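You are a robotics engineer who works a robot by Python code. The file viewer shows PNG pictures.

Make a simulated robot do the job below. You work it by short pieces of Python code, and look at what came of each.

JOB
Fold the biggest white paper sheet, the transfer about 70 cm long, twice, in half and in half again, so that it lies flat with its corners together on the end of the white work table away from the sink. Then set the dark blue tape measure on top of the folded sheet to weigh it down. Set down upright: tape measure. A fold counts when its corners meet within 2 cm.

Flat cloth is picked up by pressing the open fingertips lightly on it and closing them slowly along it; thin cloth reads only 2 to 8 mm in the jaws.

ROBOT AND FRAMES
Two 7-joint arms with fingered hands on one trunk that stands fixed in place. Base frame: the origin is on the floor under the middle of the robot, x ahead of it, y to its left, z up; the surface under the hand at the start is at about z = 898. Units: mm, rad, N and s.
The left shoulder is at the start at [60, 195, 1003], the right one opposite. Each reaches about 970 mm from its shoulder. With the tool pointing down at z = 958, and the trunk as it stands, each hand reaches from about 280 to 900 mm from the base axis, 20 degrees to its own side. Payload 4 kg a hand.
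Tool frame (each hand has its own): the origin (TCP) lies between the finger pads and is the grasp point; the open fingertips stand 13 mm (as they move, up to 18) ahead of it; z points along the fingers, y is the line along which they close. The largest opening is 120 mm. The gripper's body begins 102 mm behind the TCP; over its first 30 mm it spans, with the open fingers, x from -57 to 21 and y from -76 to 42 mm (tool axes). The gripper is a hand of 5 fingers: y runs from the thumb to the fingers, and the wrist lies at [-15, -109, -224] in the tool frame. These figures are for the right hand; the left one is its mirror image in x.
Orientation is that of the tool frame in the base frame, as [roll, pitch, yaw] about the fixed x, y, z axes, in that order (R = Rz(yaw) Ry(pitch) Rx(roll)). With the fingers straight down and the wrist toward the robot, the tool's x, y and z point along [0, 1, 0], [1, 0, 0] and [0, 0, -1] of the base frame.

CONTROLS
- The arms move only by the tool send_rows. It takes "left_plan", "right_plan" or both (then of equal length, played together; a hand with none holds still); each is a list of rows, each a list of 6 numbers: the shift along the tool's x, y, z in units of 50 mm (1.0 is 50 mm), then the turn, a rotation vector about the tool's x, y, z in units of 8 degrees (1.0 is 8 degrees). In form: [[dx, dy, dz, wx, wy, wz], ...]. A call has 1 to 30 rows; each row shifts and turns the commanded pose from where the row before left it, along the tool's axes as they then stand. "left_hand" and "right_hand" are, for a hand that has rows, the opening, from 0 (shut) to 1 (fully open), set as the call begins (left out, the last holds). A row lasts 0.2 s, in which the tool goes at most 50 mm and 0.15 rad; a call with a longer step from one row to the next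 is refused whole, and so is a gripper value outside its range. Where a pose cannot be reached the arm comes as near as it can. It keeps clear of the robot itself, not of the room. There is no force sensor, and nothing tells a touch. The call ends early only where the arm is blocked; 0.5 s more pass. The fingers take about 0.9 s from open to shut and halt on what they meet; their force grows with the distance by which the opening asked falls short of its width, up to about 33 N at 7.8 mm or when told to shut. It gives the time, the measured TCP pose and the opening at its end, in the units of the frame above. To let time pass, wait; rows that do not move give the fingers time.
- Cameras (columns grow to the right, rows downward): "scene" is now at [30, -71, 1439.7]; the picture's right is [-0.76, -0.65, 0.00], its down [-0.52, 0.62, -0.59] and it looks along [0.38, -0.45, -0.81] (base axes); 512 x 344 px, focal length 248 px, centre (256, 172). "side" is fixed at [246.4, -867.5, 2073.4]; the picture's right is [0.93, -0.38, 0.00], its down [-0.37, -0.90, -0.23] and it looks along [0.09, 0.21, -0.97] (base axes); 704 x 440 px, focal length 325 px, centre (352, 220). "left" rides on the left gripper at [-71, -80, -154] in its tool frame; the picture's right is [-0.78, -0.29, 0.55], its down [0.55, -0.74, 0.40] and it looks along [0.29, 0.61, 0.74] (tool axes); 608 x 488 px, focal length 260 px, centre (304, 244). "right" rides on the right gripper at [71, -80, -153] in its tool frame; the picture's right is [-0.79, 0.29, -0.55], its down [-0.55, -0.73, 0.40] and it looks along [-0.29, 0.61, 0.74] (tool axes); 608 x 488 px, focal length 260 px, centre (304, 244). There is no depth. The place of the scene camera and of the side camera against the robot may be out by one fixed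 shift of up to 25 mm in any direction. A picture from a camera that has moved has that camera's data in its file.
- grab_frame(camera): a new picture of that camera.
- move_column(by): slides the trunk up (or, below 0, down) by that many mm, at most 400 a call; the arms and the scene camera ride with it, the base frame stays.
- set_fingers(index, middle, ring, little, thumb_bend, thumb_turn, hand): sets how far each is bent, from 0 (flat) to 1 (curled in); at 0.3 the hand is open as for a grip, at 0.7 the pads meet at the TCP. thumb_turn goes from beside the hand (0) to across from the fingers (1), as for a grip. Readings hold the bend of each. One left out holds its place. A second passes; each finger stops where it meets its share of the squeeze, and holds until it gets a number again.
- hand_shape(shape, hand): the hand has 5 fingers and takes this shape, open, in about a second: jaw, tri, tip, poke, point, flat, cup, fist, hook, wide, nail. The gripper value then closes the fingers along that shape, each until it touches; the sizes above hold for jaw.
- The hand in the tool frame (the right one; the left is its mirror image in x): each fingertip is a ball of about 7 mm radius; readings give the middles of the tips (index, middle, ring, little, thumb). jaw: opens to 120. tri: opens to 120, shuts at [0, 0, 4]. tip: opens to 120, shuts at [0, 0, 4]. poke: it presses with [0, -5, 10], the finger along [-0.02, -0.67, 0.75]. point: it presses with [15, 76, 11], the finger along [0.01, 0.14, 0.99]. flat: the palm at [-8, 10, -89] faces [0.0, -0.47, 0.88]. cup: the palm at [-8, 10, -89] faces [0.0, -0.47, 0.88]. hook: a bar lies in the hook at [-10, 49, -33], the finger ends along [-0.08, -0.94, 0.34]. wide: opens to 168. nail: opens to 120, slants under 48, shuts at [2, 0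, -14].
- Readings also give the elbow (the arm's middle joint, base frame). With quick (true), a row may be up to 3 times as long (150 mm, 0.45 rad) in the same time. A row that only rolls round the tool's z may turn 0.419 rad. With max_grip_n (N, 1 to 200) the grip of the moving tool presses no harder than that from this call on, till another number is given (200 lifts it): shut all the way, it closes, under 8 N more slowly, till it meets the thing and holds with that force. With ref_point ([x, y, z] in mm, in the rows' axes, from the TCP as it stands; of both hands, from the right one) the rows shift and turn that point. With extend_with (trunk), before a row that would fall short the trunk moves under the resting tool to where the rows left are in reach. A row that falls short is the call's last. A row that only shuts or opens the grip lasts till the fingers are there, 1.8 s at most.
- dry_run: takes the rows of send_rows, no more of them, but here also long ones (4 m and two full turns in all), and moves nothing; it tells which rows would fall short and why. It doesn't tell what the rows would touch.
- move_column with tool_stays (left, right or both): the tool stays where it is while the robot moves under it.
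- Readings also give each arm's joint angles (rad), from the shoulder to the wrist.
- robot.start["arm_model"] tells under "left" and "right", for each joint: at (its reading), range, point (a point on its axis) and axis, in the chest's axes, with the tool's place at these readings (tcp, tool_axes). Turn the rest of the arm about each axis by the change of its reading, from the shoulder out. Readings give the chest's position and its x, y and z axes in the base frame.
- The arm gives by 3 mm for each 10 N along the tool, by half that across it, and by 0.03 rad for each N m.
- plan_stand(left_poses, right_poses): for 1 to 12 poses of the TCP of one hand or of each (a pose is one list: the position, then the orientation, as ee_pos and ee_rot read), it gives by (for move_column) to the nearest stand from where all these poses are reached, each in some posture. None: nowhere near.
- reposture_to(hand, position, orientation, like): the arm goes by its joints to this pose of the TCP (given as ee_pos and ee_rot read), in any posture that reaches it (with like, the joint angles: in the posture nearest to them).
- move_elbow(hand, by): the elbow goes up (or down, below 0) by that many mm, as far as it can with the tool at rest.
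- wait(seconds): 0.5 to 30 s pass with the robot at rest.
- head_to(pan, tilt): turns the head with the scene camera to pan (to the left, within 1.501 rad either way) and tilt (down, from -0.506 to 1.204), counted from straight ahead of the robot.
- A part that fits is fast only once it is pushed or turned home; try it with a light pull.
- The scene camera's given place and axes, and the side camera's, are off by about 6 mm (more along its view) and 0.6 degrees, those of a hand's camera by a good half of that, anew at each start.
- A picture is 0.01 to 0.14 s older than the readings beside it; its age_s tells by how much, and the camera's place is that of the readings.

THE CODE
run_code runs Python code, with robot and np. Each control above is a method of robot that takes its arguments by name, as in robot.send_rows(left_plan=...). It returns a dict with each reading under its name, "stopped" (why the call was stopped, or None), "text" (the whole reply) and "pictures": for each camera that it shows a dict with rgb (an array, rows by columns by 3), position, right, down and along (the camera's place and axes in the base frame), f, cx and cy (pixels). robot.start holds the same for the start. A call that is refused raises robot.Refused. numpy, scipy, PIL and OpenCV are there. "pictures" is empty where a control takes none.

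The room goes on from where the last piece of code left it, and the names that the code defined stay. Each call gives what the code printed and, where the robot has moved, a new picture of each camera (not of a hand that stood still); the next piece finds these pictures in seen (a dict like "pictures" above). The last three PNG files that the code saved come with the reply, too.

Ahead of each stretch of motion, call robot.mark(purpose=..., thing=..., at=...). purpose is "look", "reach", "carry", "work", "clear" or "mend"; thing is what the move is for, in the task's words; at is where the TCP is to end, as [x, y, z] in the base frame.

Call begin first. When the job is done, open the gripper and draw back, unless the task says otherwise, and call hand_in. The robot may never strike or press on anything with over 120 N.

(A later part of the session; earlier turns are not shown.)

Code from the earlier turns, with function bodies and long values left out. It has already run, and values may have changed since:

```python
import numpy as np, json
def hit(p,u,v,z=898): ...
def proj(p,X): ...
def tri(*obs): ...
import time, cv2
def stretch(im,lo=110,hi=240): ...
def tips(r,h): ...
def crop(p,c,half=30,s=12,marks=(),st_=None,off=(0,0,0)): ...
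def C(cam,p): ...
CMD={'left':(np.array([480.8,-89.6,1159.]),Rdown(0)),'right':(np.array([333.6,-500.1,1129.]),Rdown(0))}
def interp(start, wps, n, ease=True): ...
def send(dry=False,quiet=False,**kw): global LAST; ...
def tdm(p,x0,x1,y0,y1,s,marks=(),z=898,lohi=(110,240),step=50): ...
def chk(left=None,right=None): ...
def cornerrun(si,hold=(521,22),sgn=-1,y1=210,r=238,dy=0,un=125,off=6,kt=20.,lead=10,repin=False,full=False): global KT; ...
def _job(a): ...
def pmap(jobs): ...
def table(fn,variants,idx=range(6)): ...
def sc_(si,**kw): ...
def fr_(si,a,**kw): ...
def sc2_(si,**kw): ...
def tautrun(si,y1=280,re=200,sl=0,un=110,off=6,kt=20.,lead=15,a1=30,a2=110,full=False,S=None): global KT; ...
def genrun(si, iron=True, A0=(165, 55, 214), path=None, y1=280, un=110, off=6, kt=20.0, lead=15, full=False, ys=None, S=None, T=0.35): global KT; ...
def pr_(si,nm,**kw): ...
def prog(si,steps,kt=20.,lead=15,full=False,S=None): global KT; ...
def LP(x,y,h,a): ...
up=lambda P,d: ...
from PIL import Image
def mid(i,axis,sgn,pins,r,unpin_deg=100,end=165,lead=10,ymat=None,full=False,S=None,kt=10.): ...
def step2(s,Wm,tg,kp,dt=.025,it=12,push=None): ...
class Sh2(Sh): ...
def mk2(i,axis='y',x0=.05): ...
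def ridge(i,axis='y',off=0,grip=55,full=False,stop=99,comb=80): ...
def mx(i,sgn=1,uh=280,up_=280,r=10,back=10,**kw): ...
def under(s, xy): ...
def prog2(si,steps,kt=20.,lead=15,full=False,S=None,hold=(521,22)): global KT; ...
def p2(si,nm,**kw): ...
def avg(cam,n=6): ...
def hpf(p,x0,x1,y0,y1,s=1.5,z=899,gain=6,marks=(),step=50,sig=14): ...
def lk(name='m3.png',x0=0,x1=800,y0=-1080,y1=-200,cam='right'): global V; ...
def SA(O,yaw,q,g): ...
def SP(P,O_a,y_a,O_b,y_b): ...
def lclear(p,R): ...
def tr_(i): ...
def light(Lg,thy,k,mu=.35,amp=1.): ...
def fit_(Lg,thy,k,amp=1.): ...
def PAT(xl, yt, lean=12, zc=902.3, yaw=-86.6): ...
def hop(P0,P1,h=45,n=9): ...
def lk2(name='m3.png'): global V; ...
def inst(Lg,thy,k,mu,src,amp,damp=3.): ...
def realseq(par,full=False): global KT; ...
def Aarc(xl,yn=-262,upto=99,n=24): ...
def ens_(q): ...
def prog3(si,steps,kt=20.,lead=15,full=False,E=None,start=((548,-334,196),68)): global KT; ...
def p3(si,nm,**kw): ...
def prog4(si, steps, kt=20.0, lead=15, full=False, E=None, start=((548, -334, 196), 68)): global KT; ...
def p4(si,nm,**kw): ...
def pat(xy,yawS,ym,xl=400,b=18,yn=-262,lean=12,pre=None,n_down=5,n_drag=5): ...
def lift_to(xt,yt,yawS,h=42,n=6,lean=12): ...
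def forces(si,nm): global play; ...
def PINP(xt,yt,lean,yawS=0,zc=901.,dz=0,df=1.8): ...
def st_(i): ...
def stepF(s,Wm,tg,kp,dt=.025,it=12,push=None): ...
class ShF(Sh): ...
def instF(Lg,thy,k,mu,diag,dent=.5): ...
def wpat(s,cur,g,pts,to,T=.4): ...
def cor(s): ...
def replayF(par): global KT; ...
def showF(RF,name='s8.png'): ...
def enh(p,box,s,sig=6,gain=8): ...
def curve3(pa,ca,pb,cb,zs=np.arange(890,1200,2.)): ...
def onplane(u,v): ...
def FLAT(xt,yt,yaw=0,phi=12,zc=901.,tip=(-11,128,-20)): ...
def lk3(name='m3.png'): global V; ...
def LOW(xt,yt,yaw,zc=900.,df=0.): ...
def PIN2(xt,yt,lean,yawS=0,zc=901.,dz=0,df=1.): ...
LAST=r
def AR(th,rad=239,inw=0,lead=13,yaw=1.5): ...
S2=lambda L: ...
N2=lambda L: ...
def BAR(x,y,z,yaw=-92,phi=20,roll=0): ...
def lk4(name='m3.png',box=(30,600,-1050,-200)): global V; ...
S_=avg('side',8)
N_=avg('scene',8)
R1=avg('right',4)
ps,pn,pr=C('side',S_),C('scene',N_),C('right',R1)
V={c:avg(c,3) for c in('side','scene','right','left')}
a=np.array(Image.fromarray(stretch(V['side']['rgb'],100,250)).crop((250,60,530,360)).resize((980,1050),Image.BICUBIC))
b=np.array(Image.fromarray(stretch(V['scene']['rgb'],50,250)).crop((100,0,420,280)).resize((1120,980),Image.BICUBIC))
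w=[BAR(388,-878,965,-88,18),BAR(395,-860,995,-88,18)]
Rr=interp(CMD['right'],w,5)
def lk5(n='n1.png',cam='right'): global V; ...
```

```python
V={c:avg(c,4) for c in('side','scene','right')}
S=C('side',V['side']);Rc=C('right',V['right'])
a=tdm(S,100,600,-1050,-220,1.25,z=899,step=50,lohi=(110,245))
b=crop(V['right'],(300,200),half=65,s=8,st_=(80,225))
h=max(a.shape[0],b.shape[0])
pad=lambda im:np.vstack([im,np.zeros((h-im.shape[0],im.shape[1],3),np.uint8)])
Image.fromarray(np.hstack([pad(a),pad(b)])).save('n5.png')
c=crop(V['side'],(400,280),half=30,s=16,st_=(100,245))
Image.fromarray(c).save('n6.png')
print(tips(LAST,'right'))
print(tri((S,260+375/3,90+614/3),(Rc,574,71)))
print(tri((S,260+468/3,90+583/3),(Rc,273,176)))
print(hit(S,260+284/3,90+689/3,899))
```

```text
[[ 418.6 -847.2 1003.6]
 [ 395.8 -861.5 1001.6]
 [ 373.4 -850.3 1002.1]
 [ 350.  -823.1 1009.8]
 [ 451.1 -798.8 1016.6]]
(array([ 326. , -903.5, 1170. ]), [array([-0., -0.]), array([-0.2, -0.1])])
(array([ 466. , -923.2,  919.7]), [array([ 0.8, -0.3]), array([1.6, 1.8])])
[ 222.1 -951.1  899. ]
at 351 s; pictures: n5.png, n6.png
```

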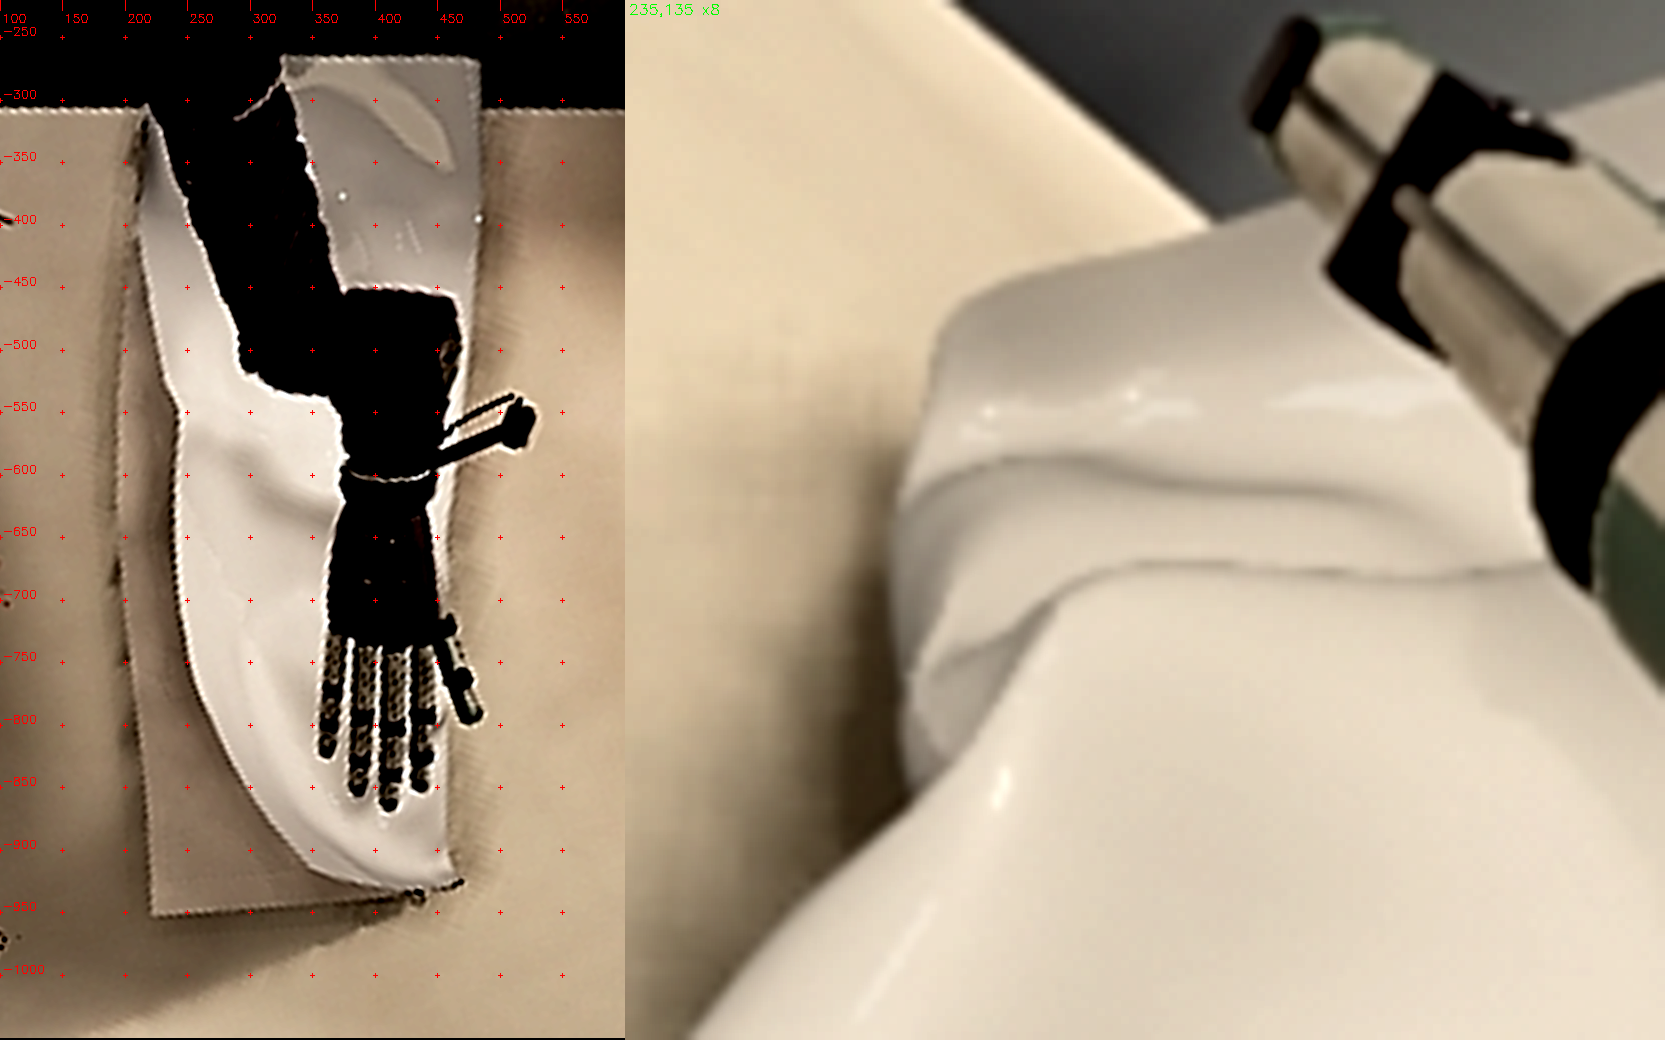

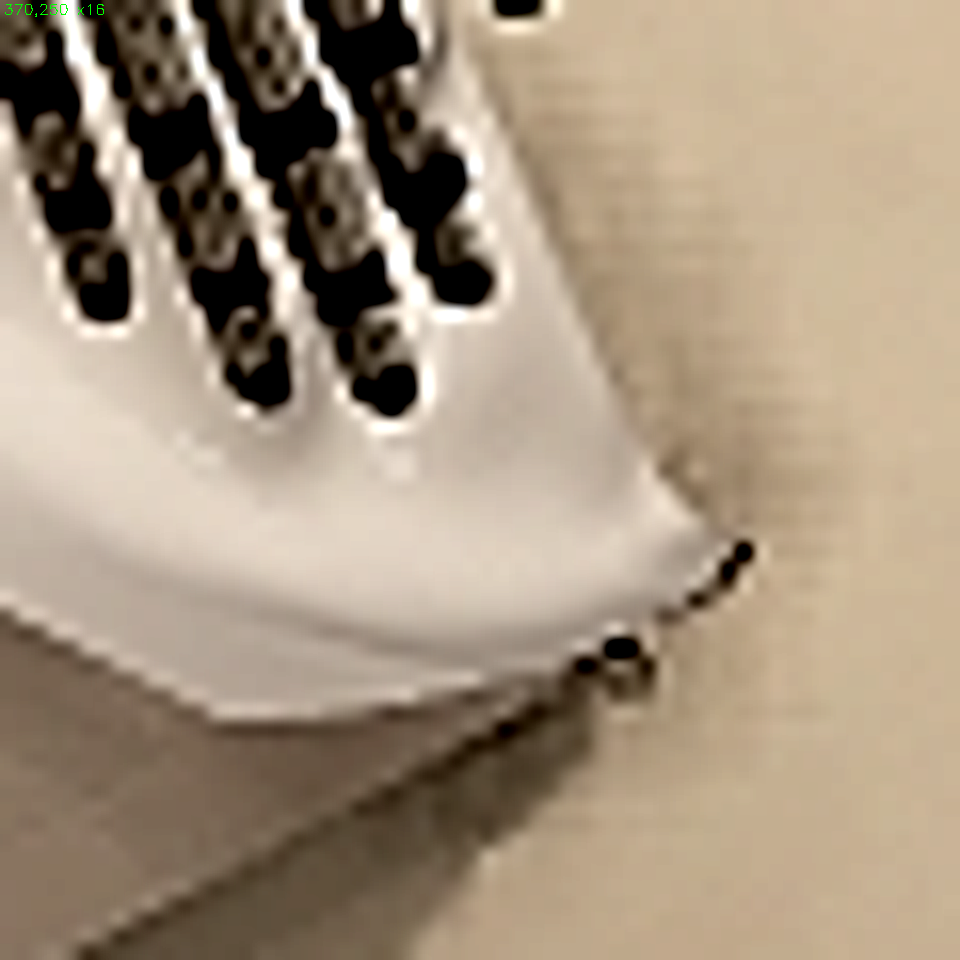

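```python
V['left']=avg('left',4);Lc=C('left',V['left'])
print(Lc['position'],Rc['position'],S['position'])
im=Image.fromarray(stretch(V['left']['rgb'],10,230)).crop((250,0,608,420)).resize((895,1050),Image.BICUBIC)
im=np.array(im)
for y in(-400,-500,-600,-700,-800,-925):
    for x,col in((470,(255,0,0)),(200,(0,255,0))):
        u,v=proj(Lc,[x,y,899]);cv2.drawMarker(im,(int((u-250)*2.5),int(v*2.5)),col,cv2.MARKER_CROSS,8,1)
Image.fromarray(im).save('n7.png')
g=V['right']['rgb'].astype(float);gg=g.mean(2);e=np.clip(g*.7+20+3*(gg-cv2.GaussianBlur(gg,(0,0),25))[:,:,None],0,255).astype(np.uint8)
im=np.array(Image.fromarray(e).resize((1216,976),Image.BICUBIC))
for y in(-550,-600,-650,-700,-750,-800,-850,-925):
    for z,col in((899,(255,0,0)),(930,(0,160,0))):
        xs=np.interp(-y,[400,500,600,700,800,900,925],[485,478,465,455,457,458,470]);x=246+(xs-246)*(2073-z)/1174
        u,v=proj(Rc,[x,y,z]);cv2.drawMarker(im,(int(u*2),int(v*2)),col,cv2.MARKER_CROSS,8,1);cv2.putText(im,str(y),(int(u*2)+5,int(v*2)),0,.4,col,1)
Image.fromarray(im).save('n8.png')
```

```text
[ 405.8 -212.5  975. ] [ 470.5 -617.2 1058.3] [ 240.8 -867.5 2062.5]
at 351 s; pictures: n7.png, n8.png
```

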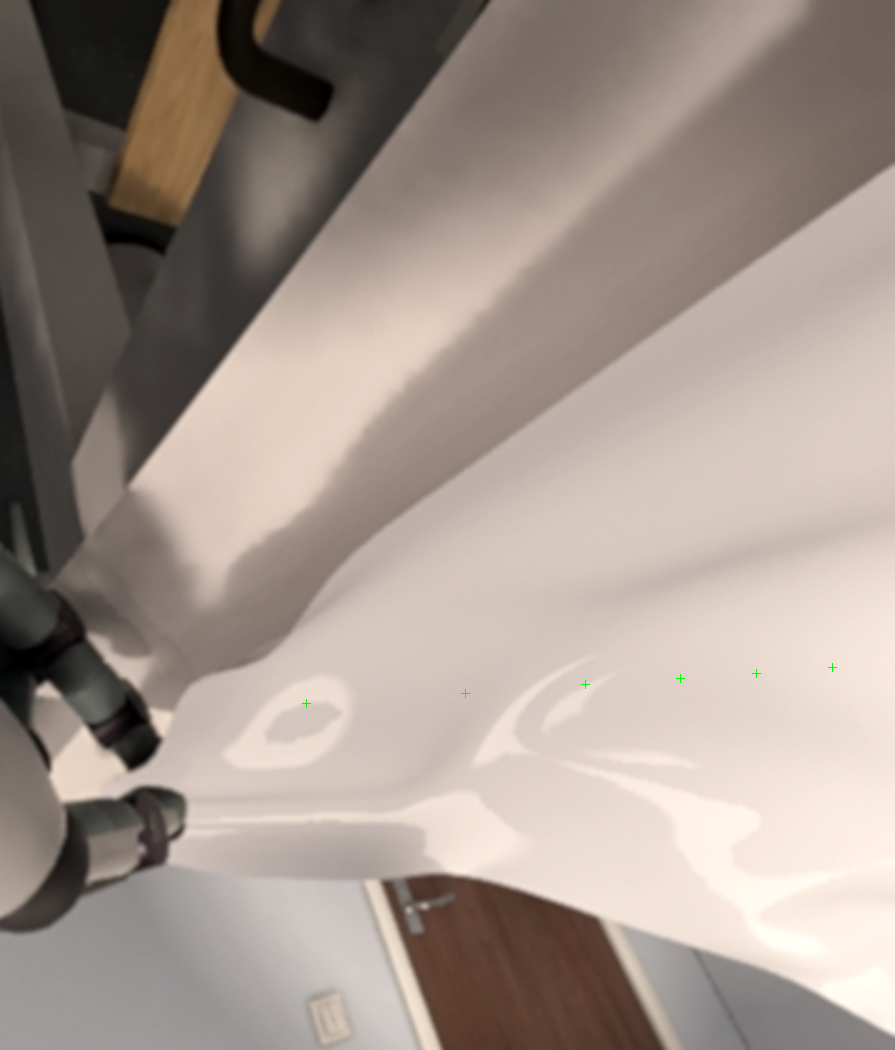

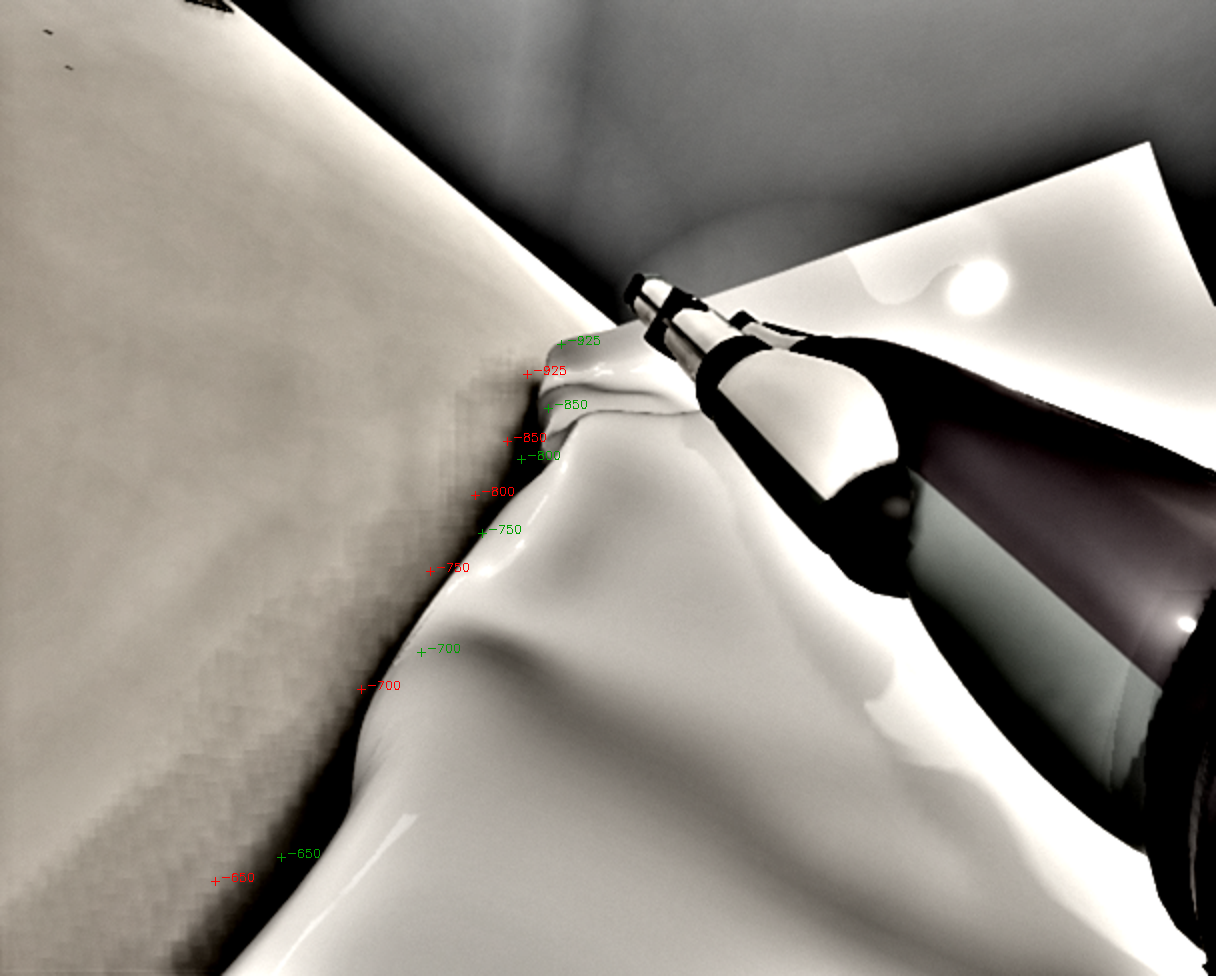

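```python
w=[BAR(408,-760,992,-88,18),BAR(422,-660,965,-88,18)]
Rr=interp(CMD['right'],w,7)
print(chk(right=Rr))
print(np.round([np.linalg.norm(b[0]-a[0]) for a,b in zip([CMD['right']]+Rr,Rr)]))
robot.mark(purpose='work',thing='white paper sheet, first crease',at=[float(v) for v in Rr[-1][0]])
r=send(right=Rr)
def lk6(n,box=(100,600,-1050,-220)):
    global V,S,Rc
    V={c:avg(c,3) for c in('side','scene','right')}
    S=C('side',V['side']);Rc=C('right',V['right'])
    a=tdm(S,*box,1.2,z=899,step=50,lohi=(110,245));h=a.shape[0]
    g=V['right']['rgb'].astype(float);gg=g.mean(2);e=np.clip(g*.9+5+1.3*(gg-cv2.GaussianBlur(gg,(0,0),25))[:,:,None],0,255).astype(np.uint8)
    c=np.array(Image.fromarray(e).resize((700,562),Image.BICUBIC))
    b=np.array(Image.fromarray(stretch(V['scene']['rgb'],50,250)).crop((130,40,430,260)).resize((700,h-562),Image.BICUBIC))
    Image.fromarray(np.hstack([a,np.vstack([c,b])])).save(n)
lk6('n9.png')
```

```text
every row is in reach
[21. 29. 35. 36. 35. 30. 21.]
t 353.3 stopped None chest 1167.5
right [ 429.5 -544.6  914.6] err [0.2 1.4 4.3] rot [-0.1 -0.3 -0.1] w 0.1 elbow [234.7, -371.8, 1420.6]
at 355 s; pictures: scene, right, side, n9.png
```

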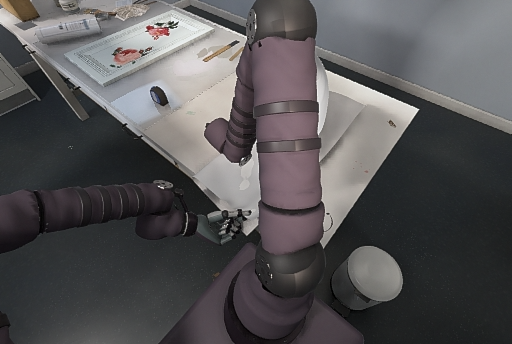

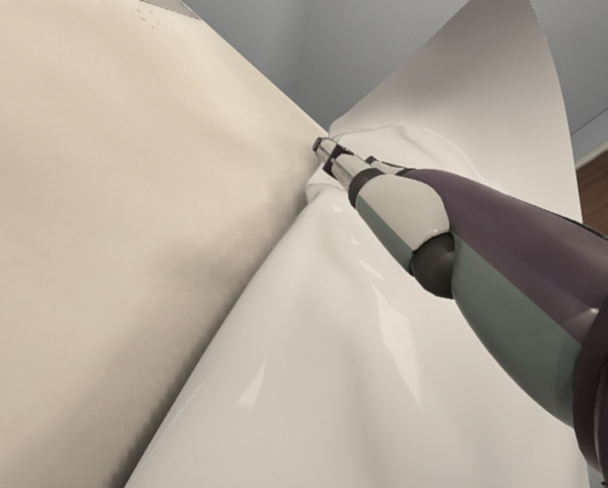

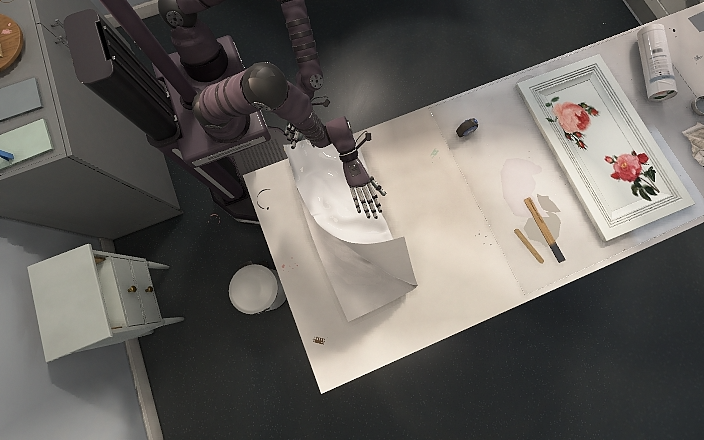

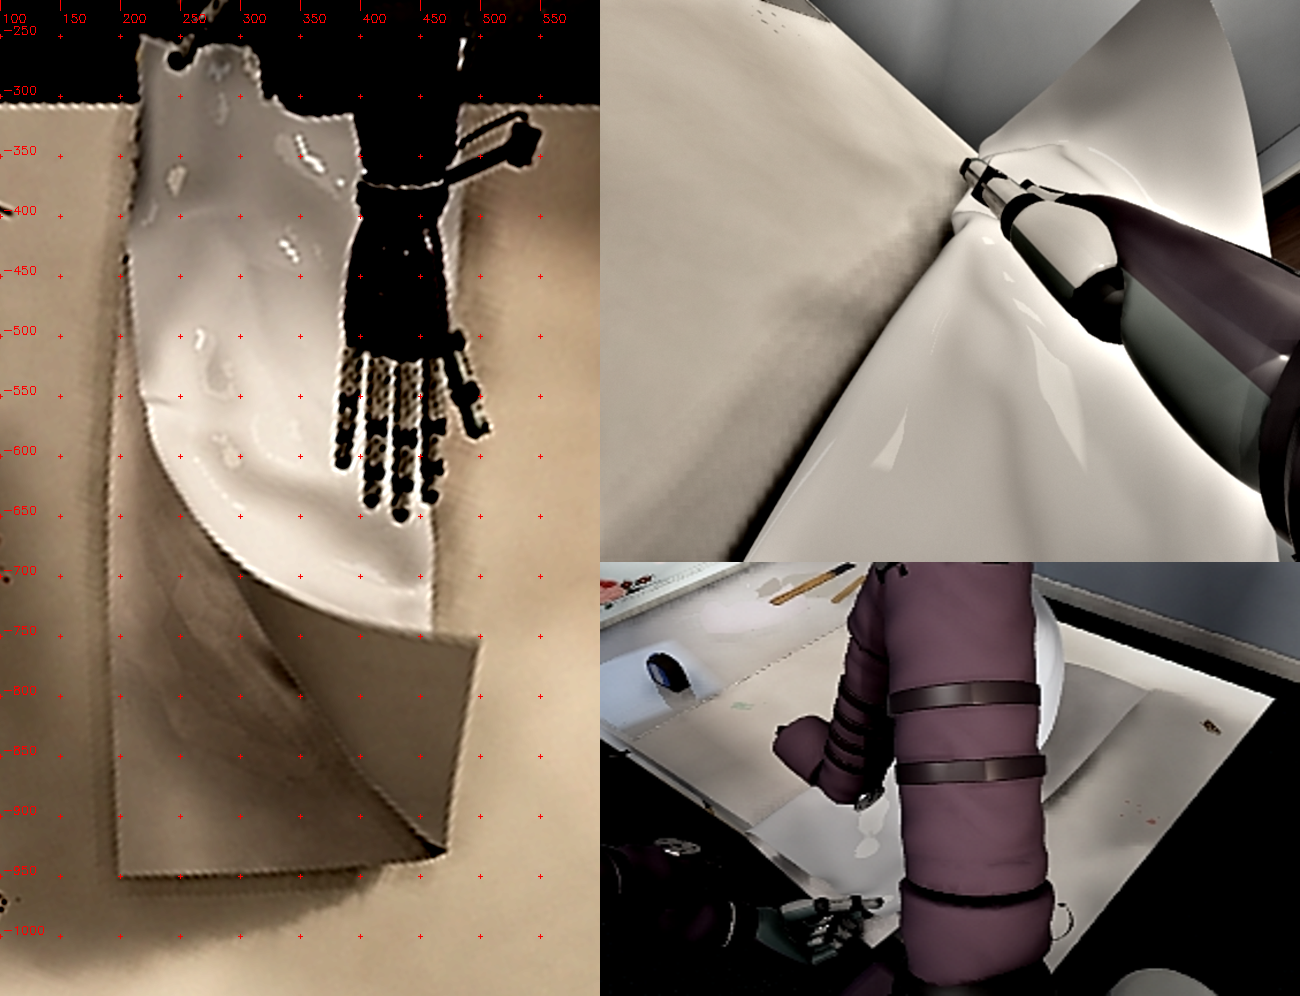

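```python
w=[BAR(428,-668,930,-88,18),BAR(436,-672,902,-88,18)]
Rr=interp(CMD['right'],w,5)
robot.mark(purpose='work',thing='white paper sheet, first crease',at=[float(v) for v in Rr[-1][0]])
r=send(right=Rr)
print(tips(r,'right'),r['right_bend'])
lk6('n10.png')
```

```text
t 356.6 stopped None chest 1167.5
right [ 442.9 -557.4  848.8] err [-0.4  0.6  1.5] rot [-0.5 -0.2  0.1] w 0.1 elbow [282.0, -385.9, 1366.9]
[[ 458.2 -659.7  910.5]
 [ 435.4 -673.1  909. ]
 [ 412.7 -663.1  909.9]
 [ 389.7 -635.4  916.4]
 [ 490.8 -611.3  923.4]] [0.0, 0.0, 0.0, 0.0, 0.32, 0.0]
at 358 s; pictures: scene, right, side, n10.png
```

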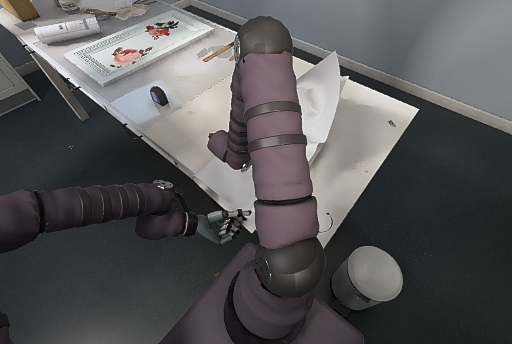

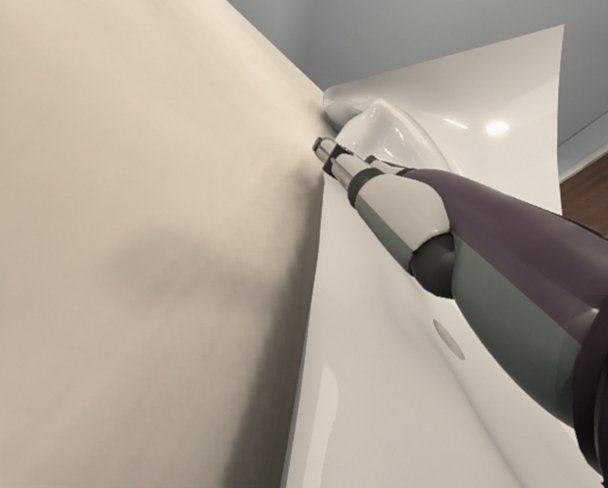

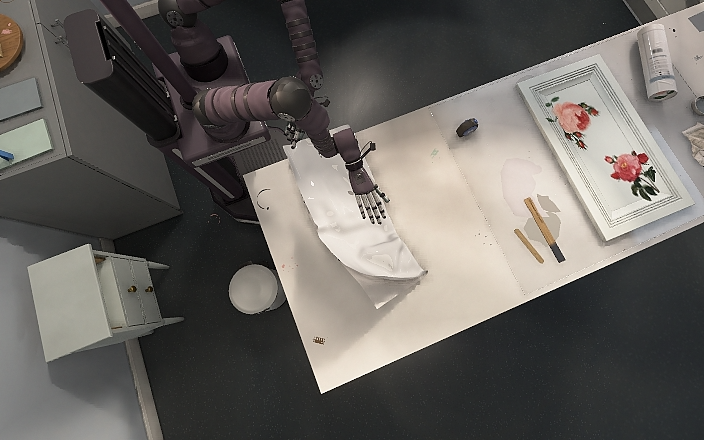

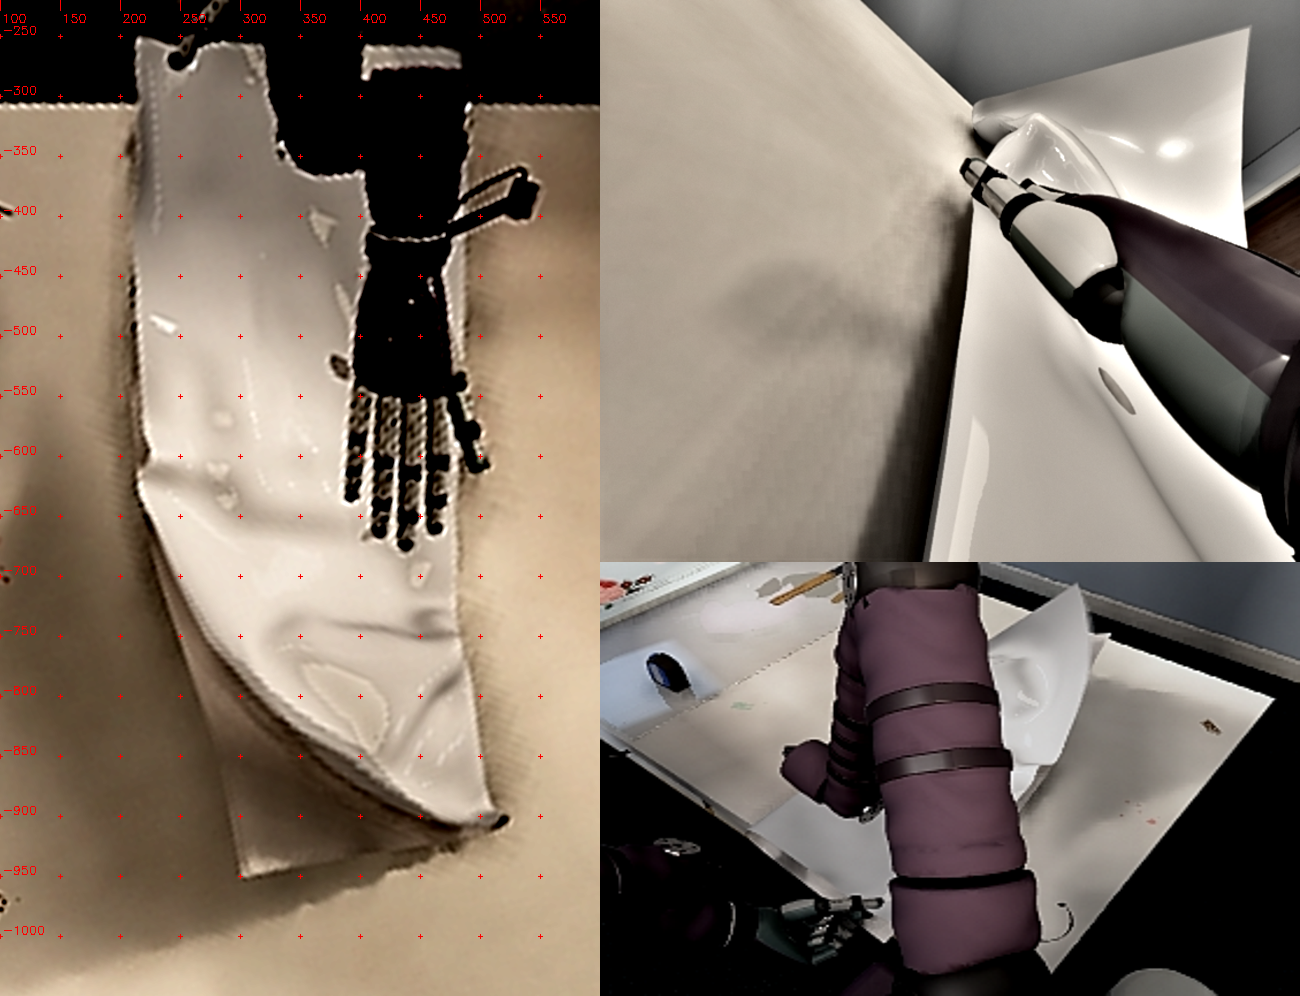

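```python
a=crop(V['right'],(375,140),half=70,s=6,st_=(90,235))
b=crop(V['side'],(390,262),half=42,s=10,st_=(120,250))
Image.fromarray(np.hstack([a,b])).save('n11.png')
c=crop(V['scene'],(305,100),half=55,s=9,st_=(100,240));Image.fromarray(c).save('n12.png')
Sc=C('scene',V['scene'])
print('D',tri((Rc,563,25),(Sc,336,50)))
```

```text
D (array([ 344.6, -860.5, 1150.6]), [array([ 0.2, -1.2]), array([0.2, 0.3])])
at 358 s; pictures: n11.png, n12.png
```

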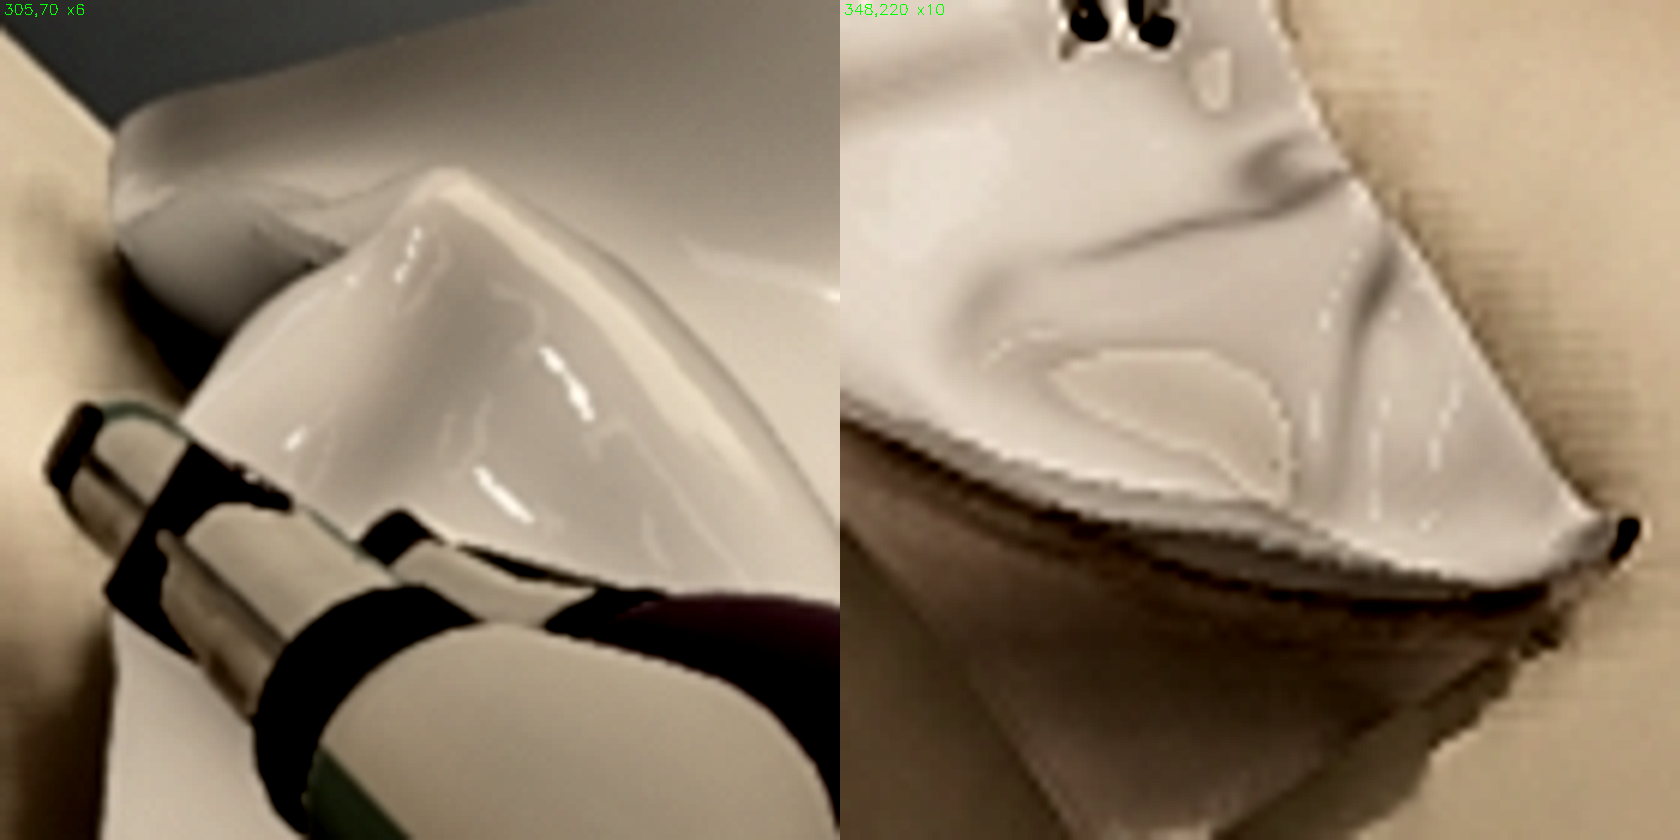

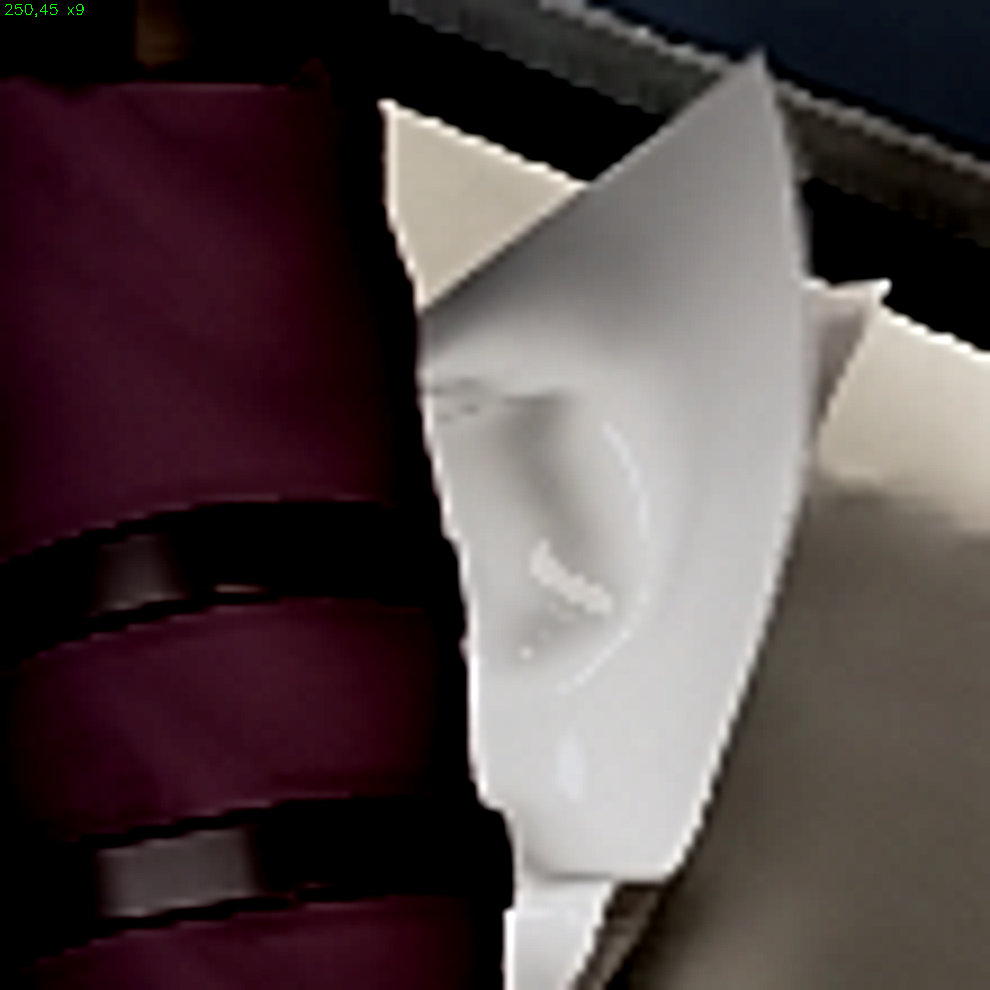

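```python
w=[BAR(439,-682,908,-88,18),BAR(454,-725,909,-88,18)]
Rr=interp(CMD['right'],w,6,ease=False)
robot.mark(purpose='work',thing='white paper sheet, first crease',at=[float(v) for v in Rr[-1][0]])
r=send(right=Rr)
print(tips(r,'right'),r['right_bend'])
lk6('n13.png')
```

```text
t 359.7 stopped None chest 1167.1
right [ 460.5 -608.2  859.3] err [-0.8  2.8  5. ] rot [-0.3 -0.3  0. ] w 0.1 elbow [275.1, -397.1, 1365.1]
[[ 476.  -710.7  920.7]
 [ 453.6 -722.1  915.1]
 [ 430.5 -714.1  920.1]
 [ 407.  -686.2  926.1]
 [ 508.6 -662.2  933.7]] [0.0, 0.0, 0.0, 0.01, 0.32, 0.0]
at 361 s; pictures: scene, right, side, n13.png
```

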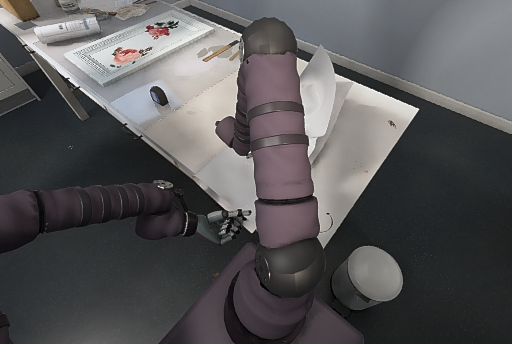

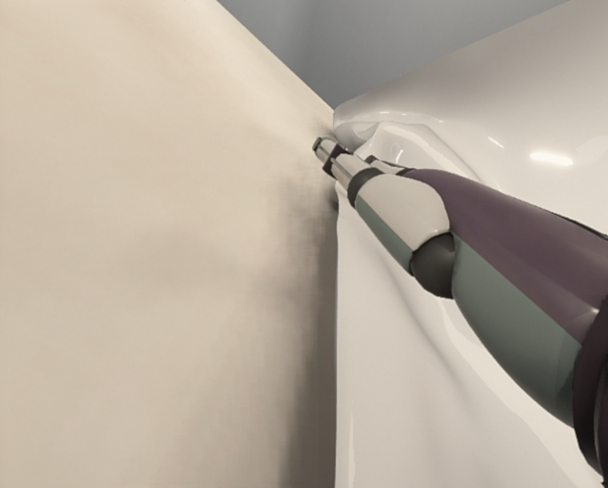

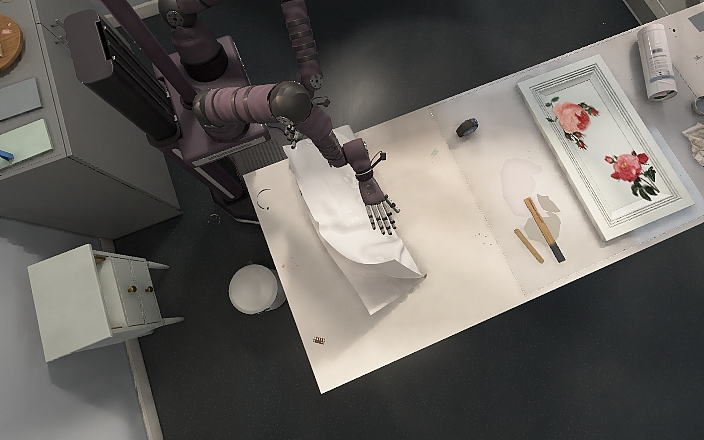

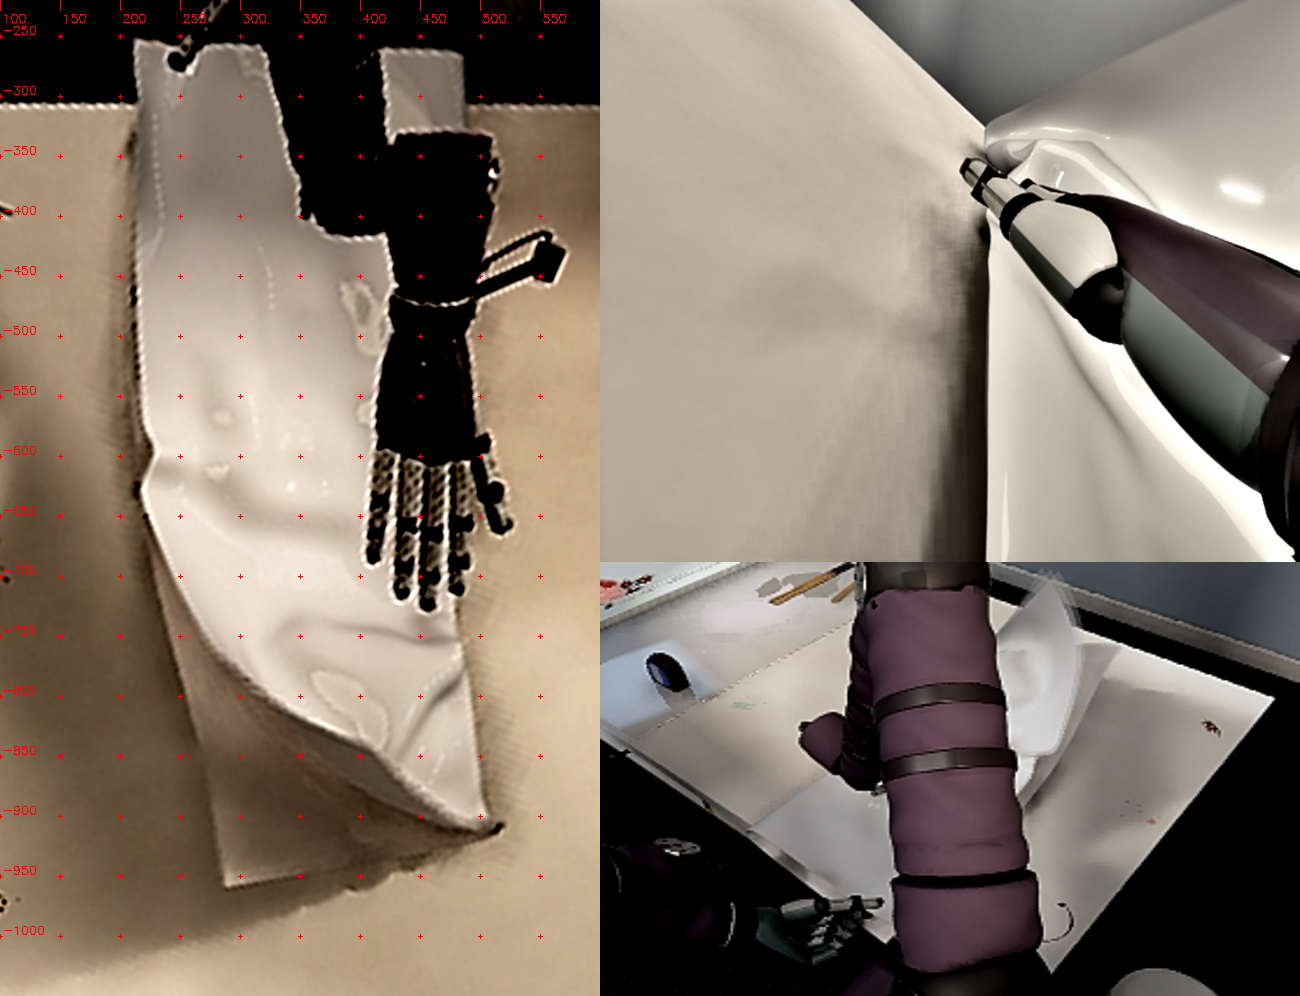

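```python
w=[BAR(460,-765,913,-88,18)]
Rr=interp(CMD['right'],w,5,ease=False)
robot.mark(purpose='work',thing='white paper sheet, first crease',at=[float(v) for v in Rr[-1][0]])
r=send(right=Rr)
print(tips(r,'right'),r['right_bend'])
lk6('n14.png')
```

```text
t 363.0 stopped None chest 1167.1
right [ 465.9 -649.9  860.5] err [-1.4  1.1  2.2] rot [-0.2 -0.4  0.1] w 0.1 elbow [272.8, -404.6, 1354.3]
[[ 481.4 -752.5  921.7]
 [ 458.7 -763.   910.7]
 [ 435.8 -755.8  921.2]
 [ 412.4 -728.   927.3]
 [ 514.8 -703.9  934. ]] [0.0, 0.02, 0.0, 0.01, 0.32, 0.0]
at 364 s; pictures: scene, right, side, n14.png
```

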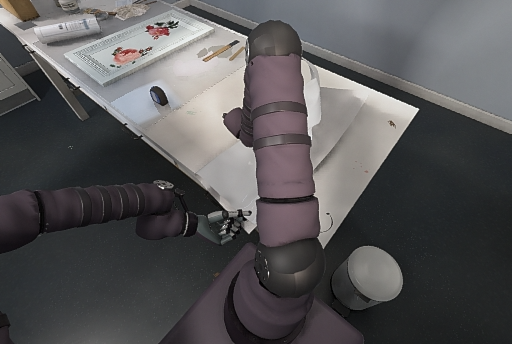

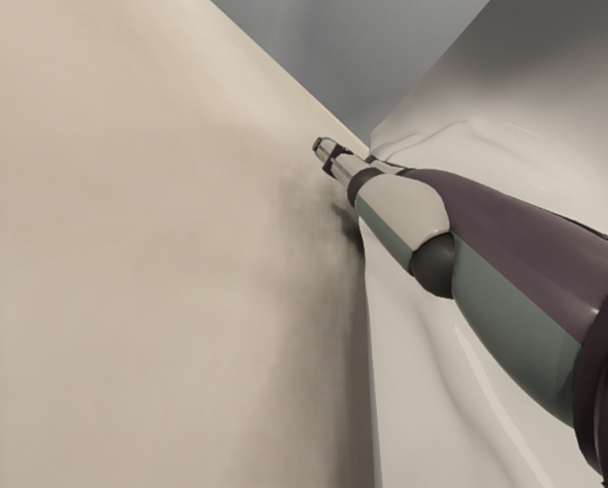

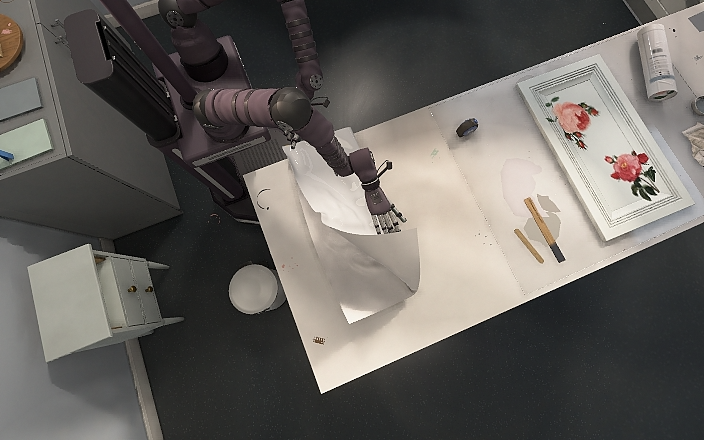

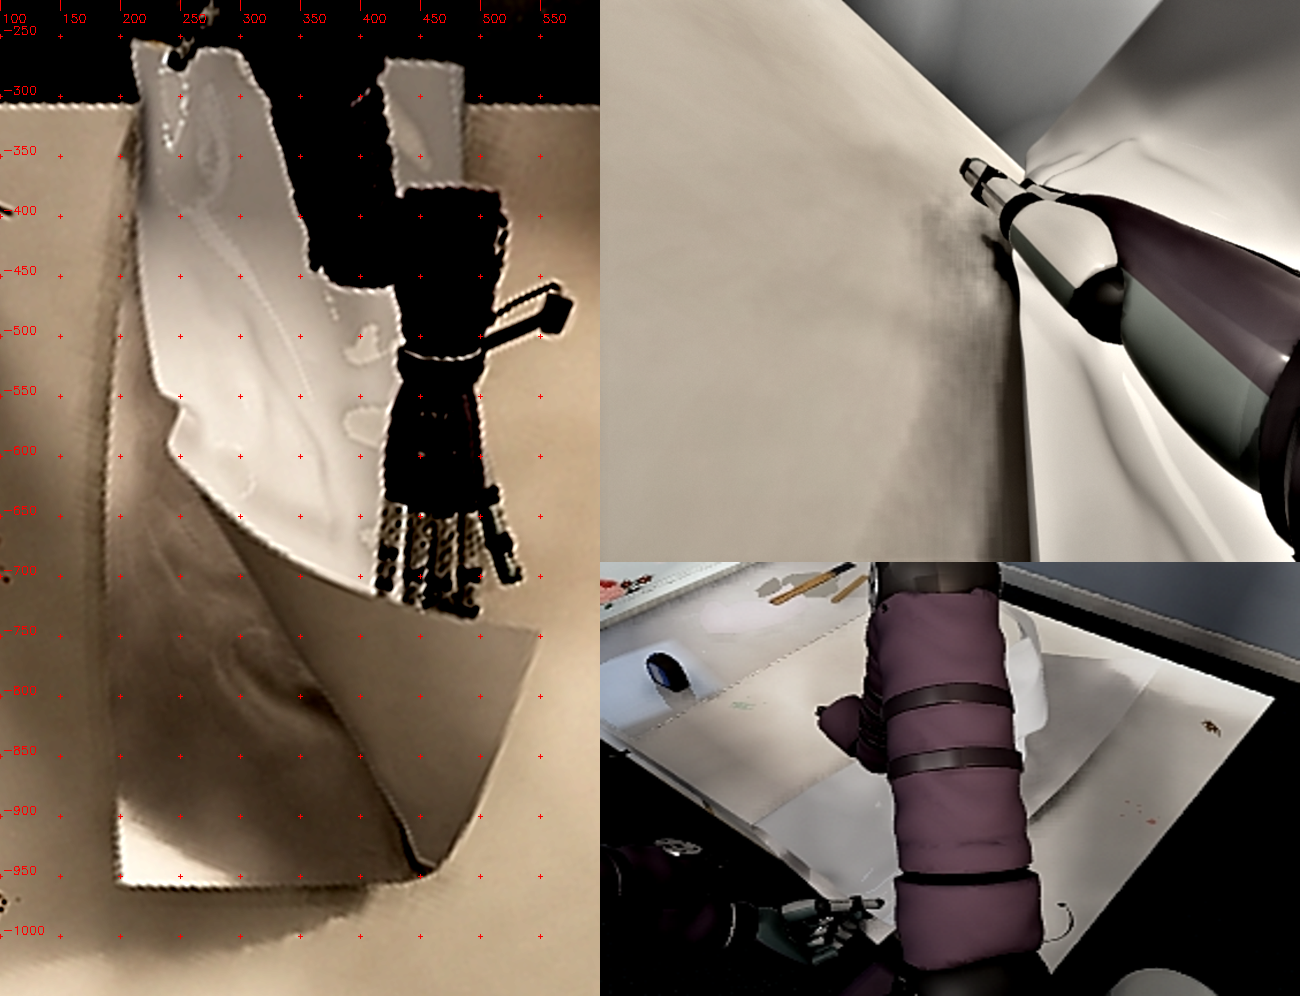

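```python
w=[BAR(452,-770,940,-84,18),BAR(425,-805,950,-62,18)]
Rr=interp(CMD['right'],w,8)
print(chk(right=Rr))
print(np.round([np.linalg.norm(b[0]-a[0]) for a,b in zip([CMD['right']]+Rr,Rr)]))
robot.mark(purpose='work',thing='white paper sheet, first crease',at=[float(v) for v in Rr[-1][0]])
r=send(right=Rr)
print(tips(r,'right'),r['right_bend'])
lk6('n15.png')
```

```text
every row is in reach
[15. 16. 13. 15. 16. 16. 14. 11.]
t 368.9 stopped None chest 1167.9
right [ 380.3 -698.6  897.7] err [-1.3  0.7  2.4] rot [-0.   0.1 -0.2] w 0.1 elbow [-37.5, -526.9, 1246.9]
[[ 439.5 -784.   958.6]
 [ 424.2 -804.3  949.7]
 [ 400.4 -805.8  954.2]
 [ 366.8 -792.3  964.6]
 [ 447.8 -725.7  971.4]] [0.0, 0.01, 0.0, 0.0, 0.32, 0.0]
at 369 s; pictures: scene, right, side, n15.png
```

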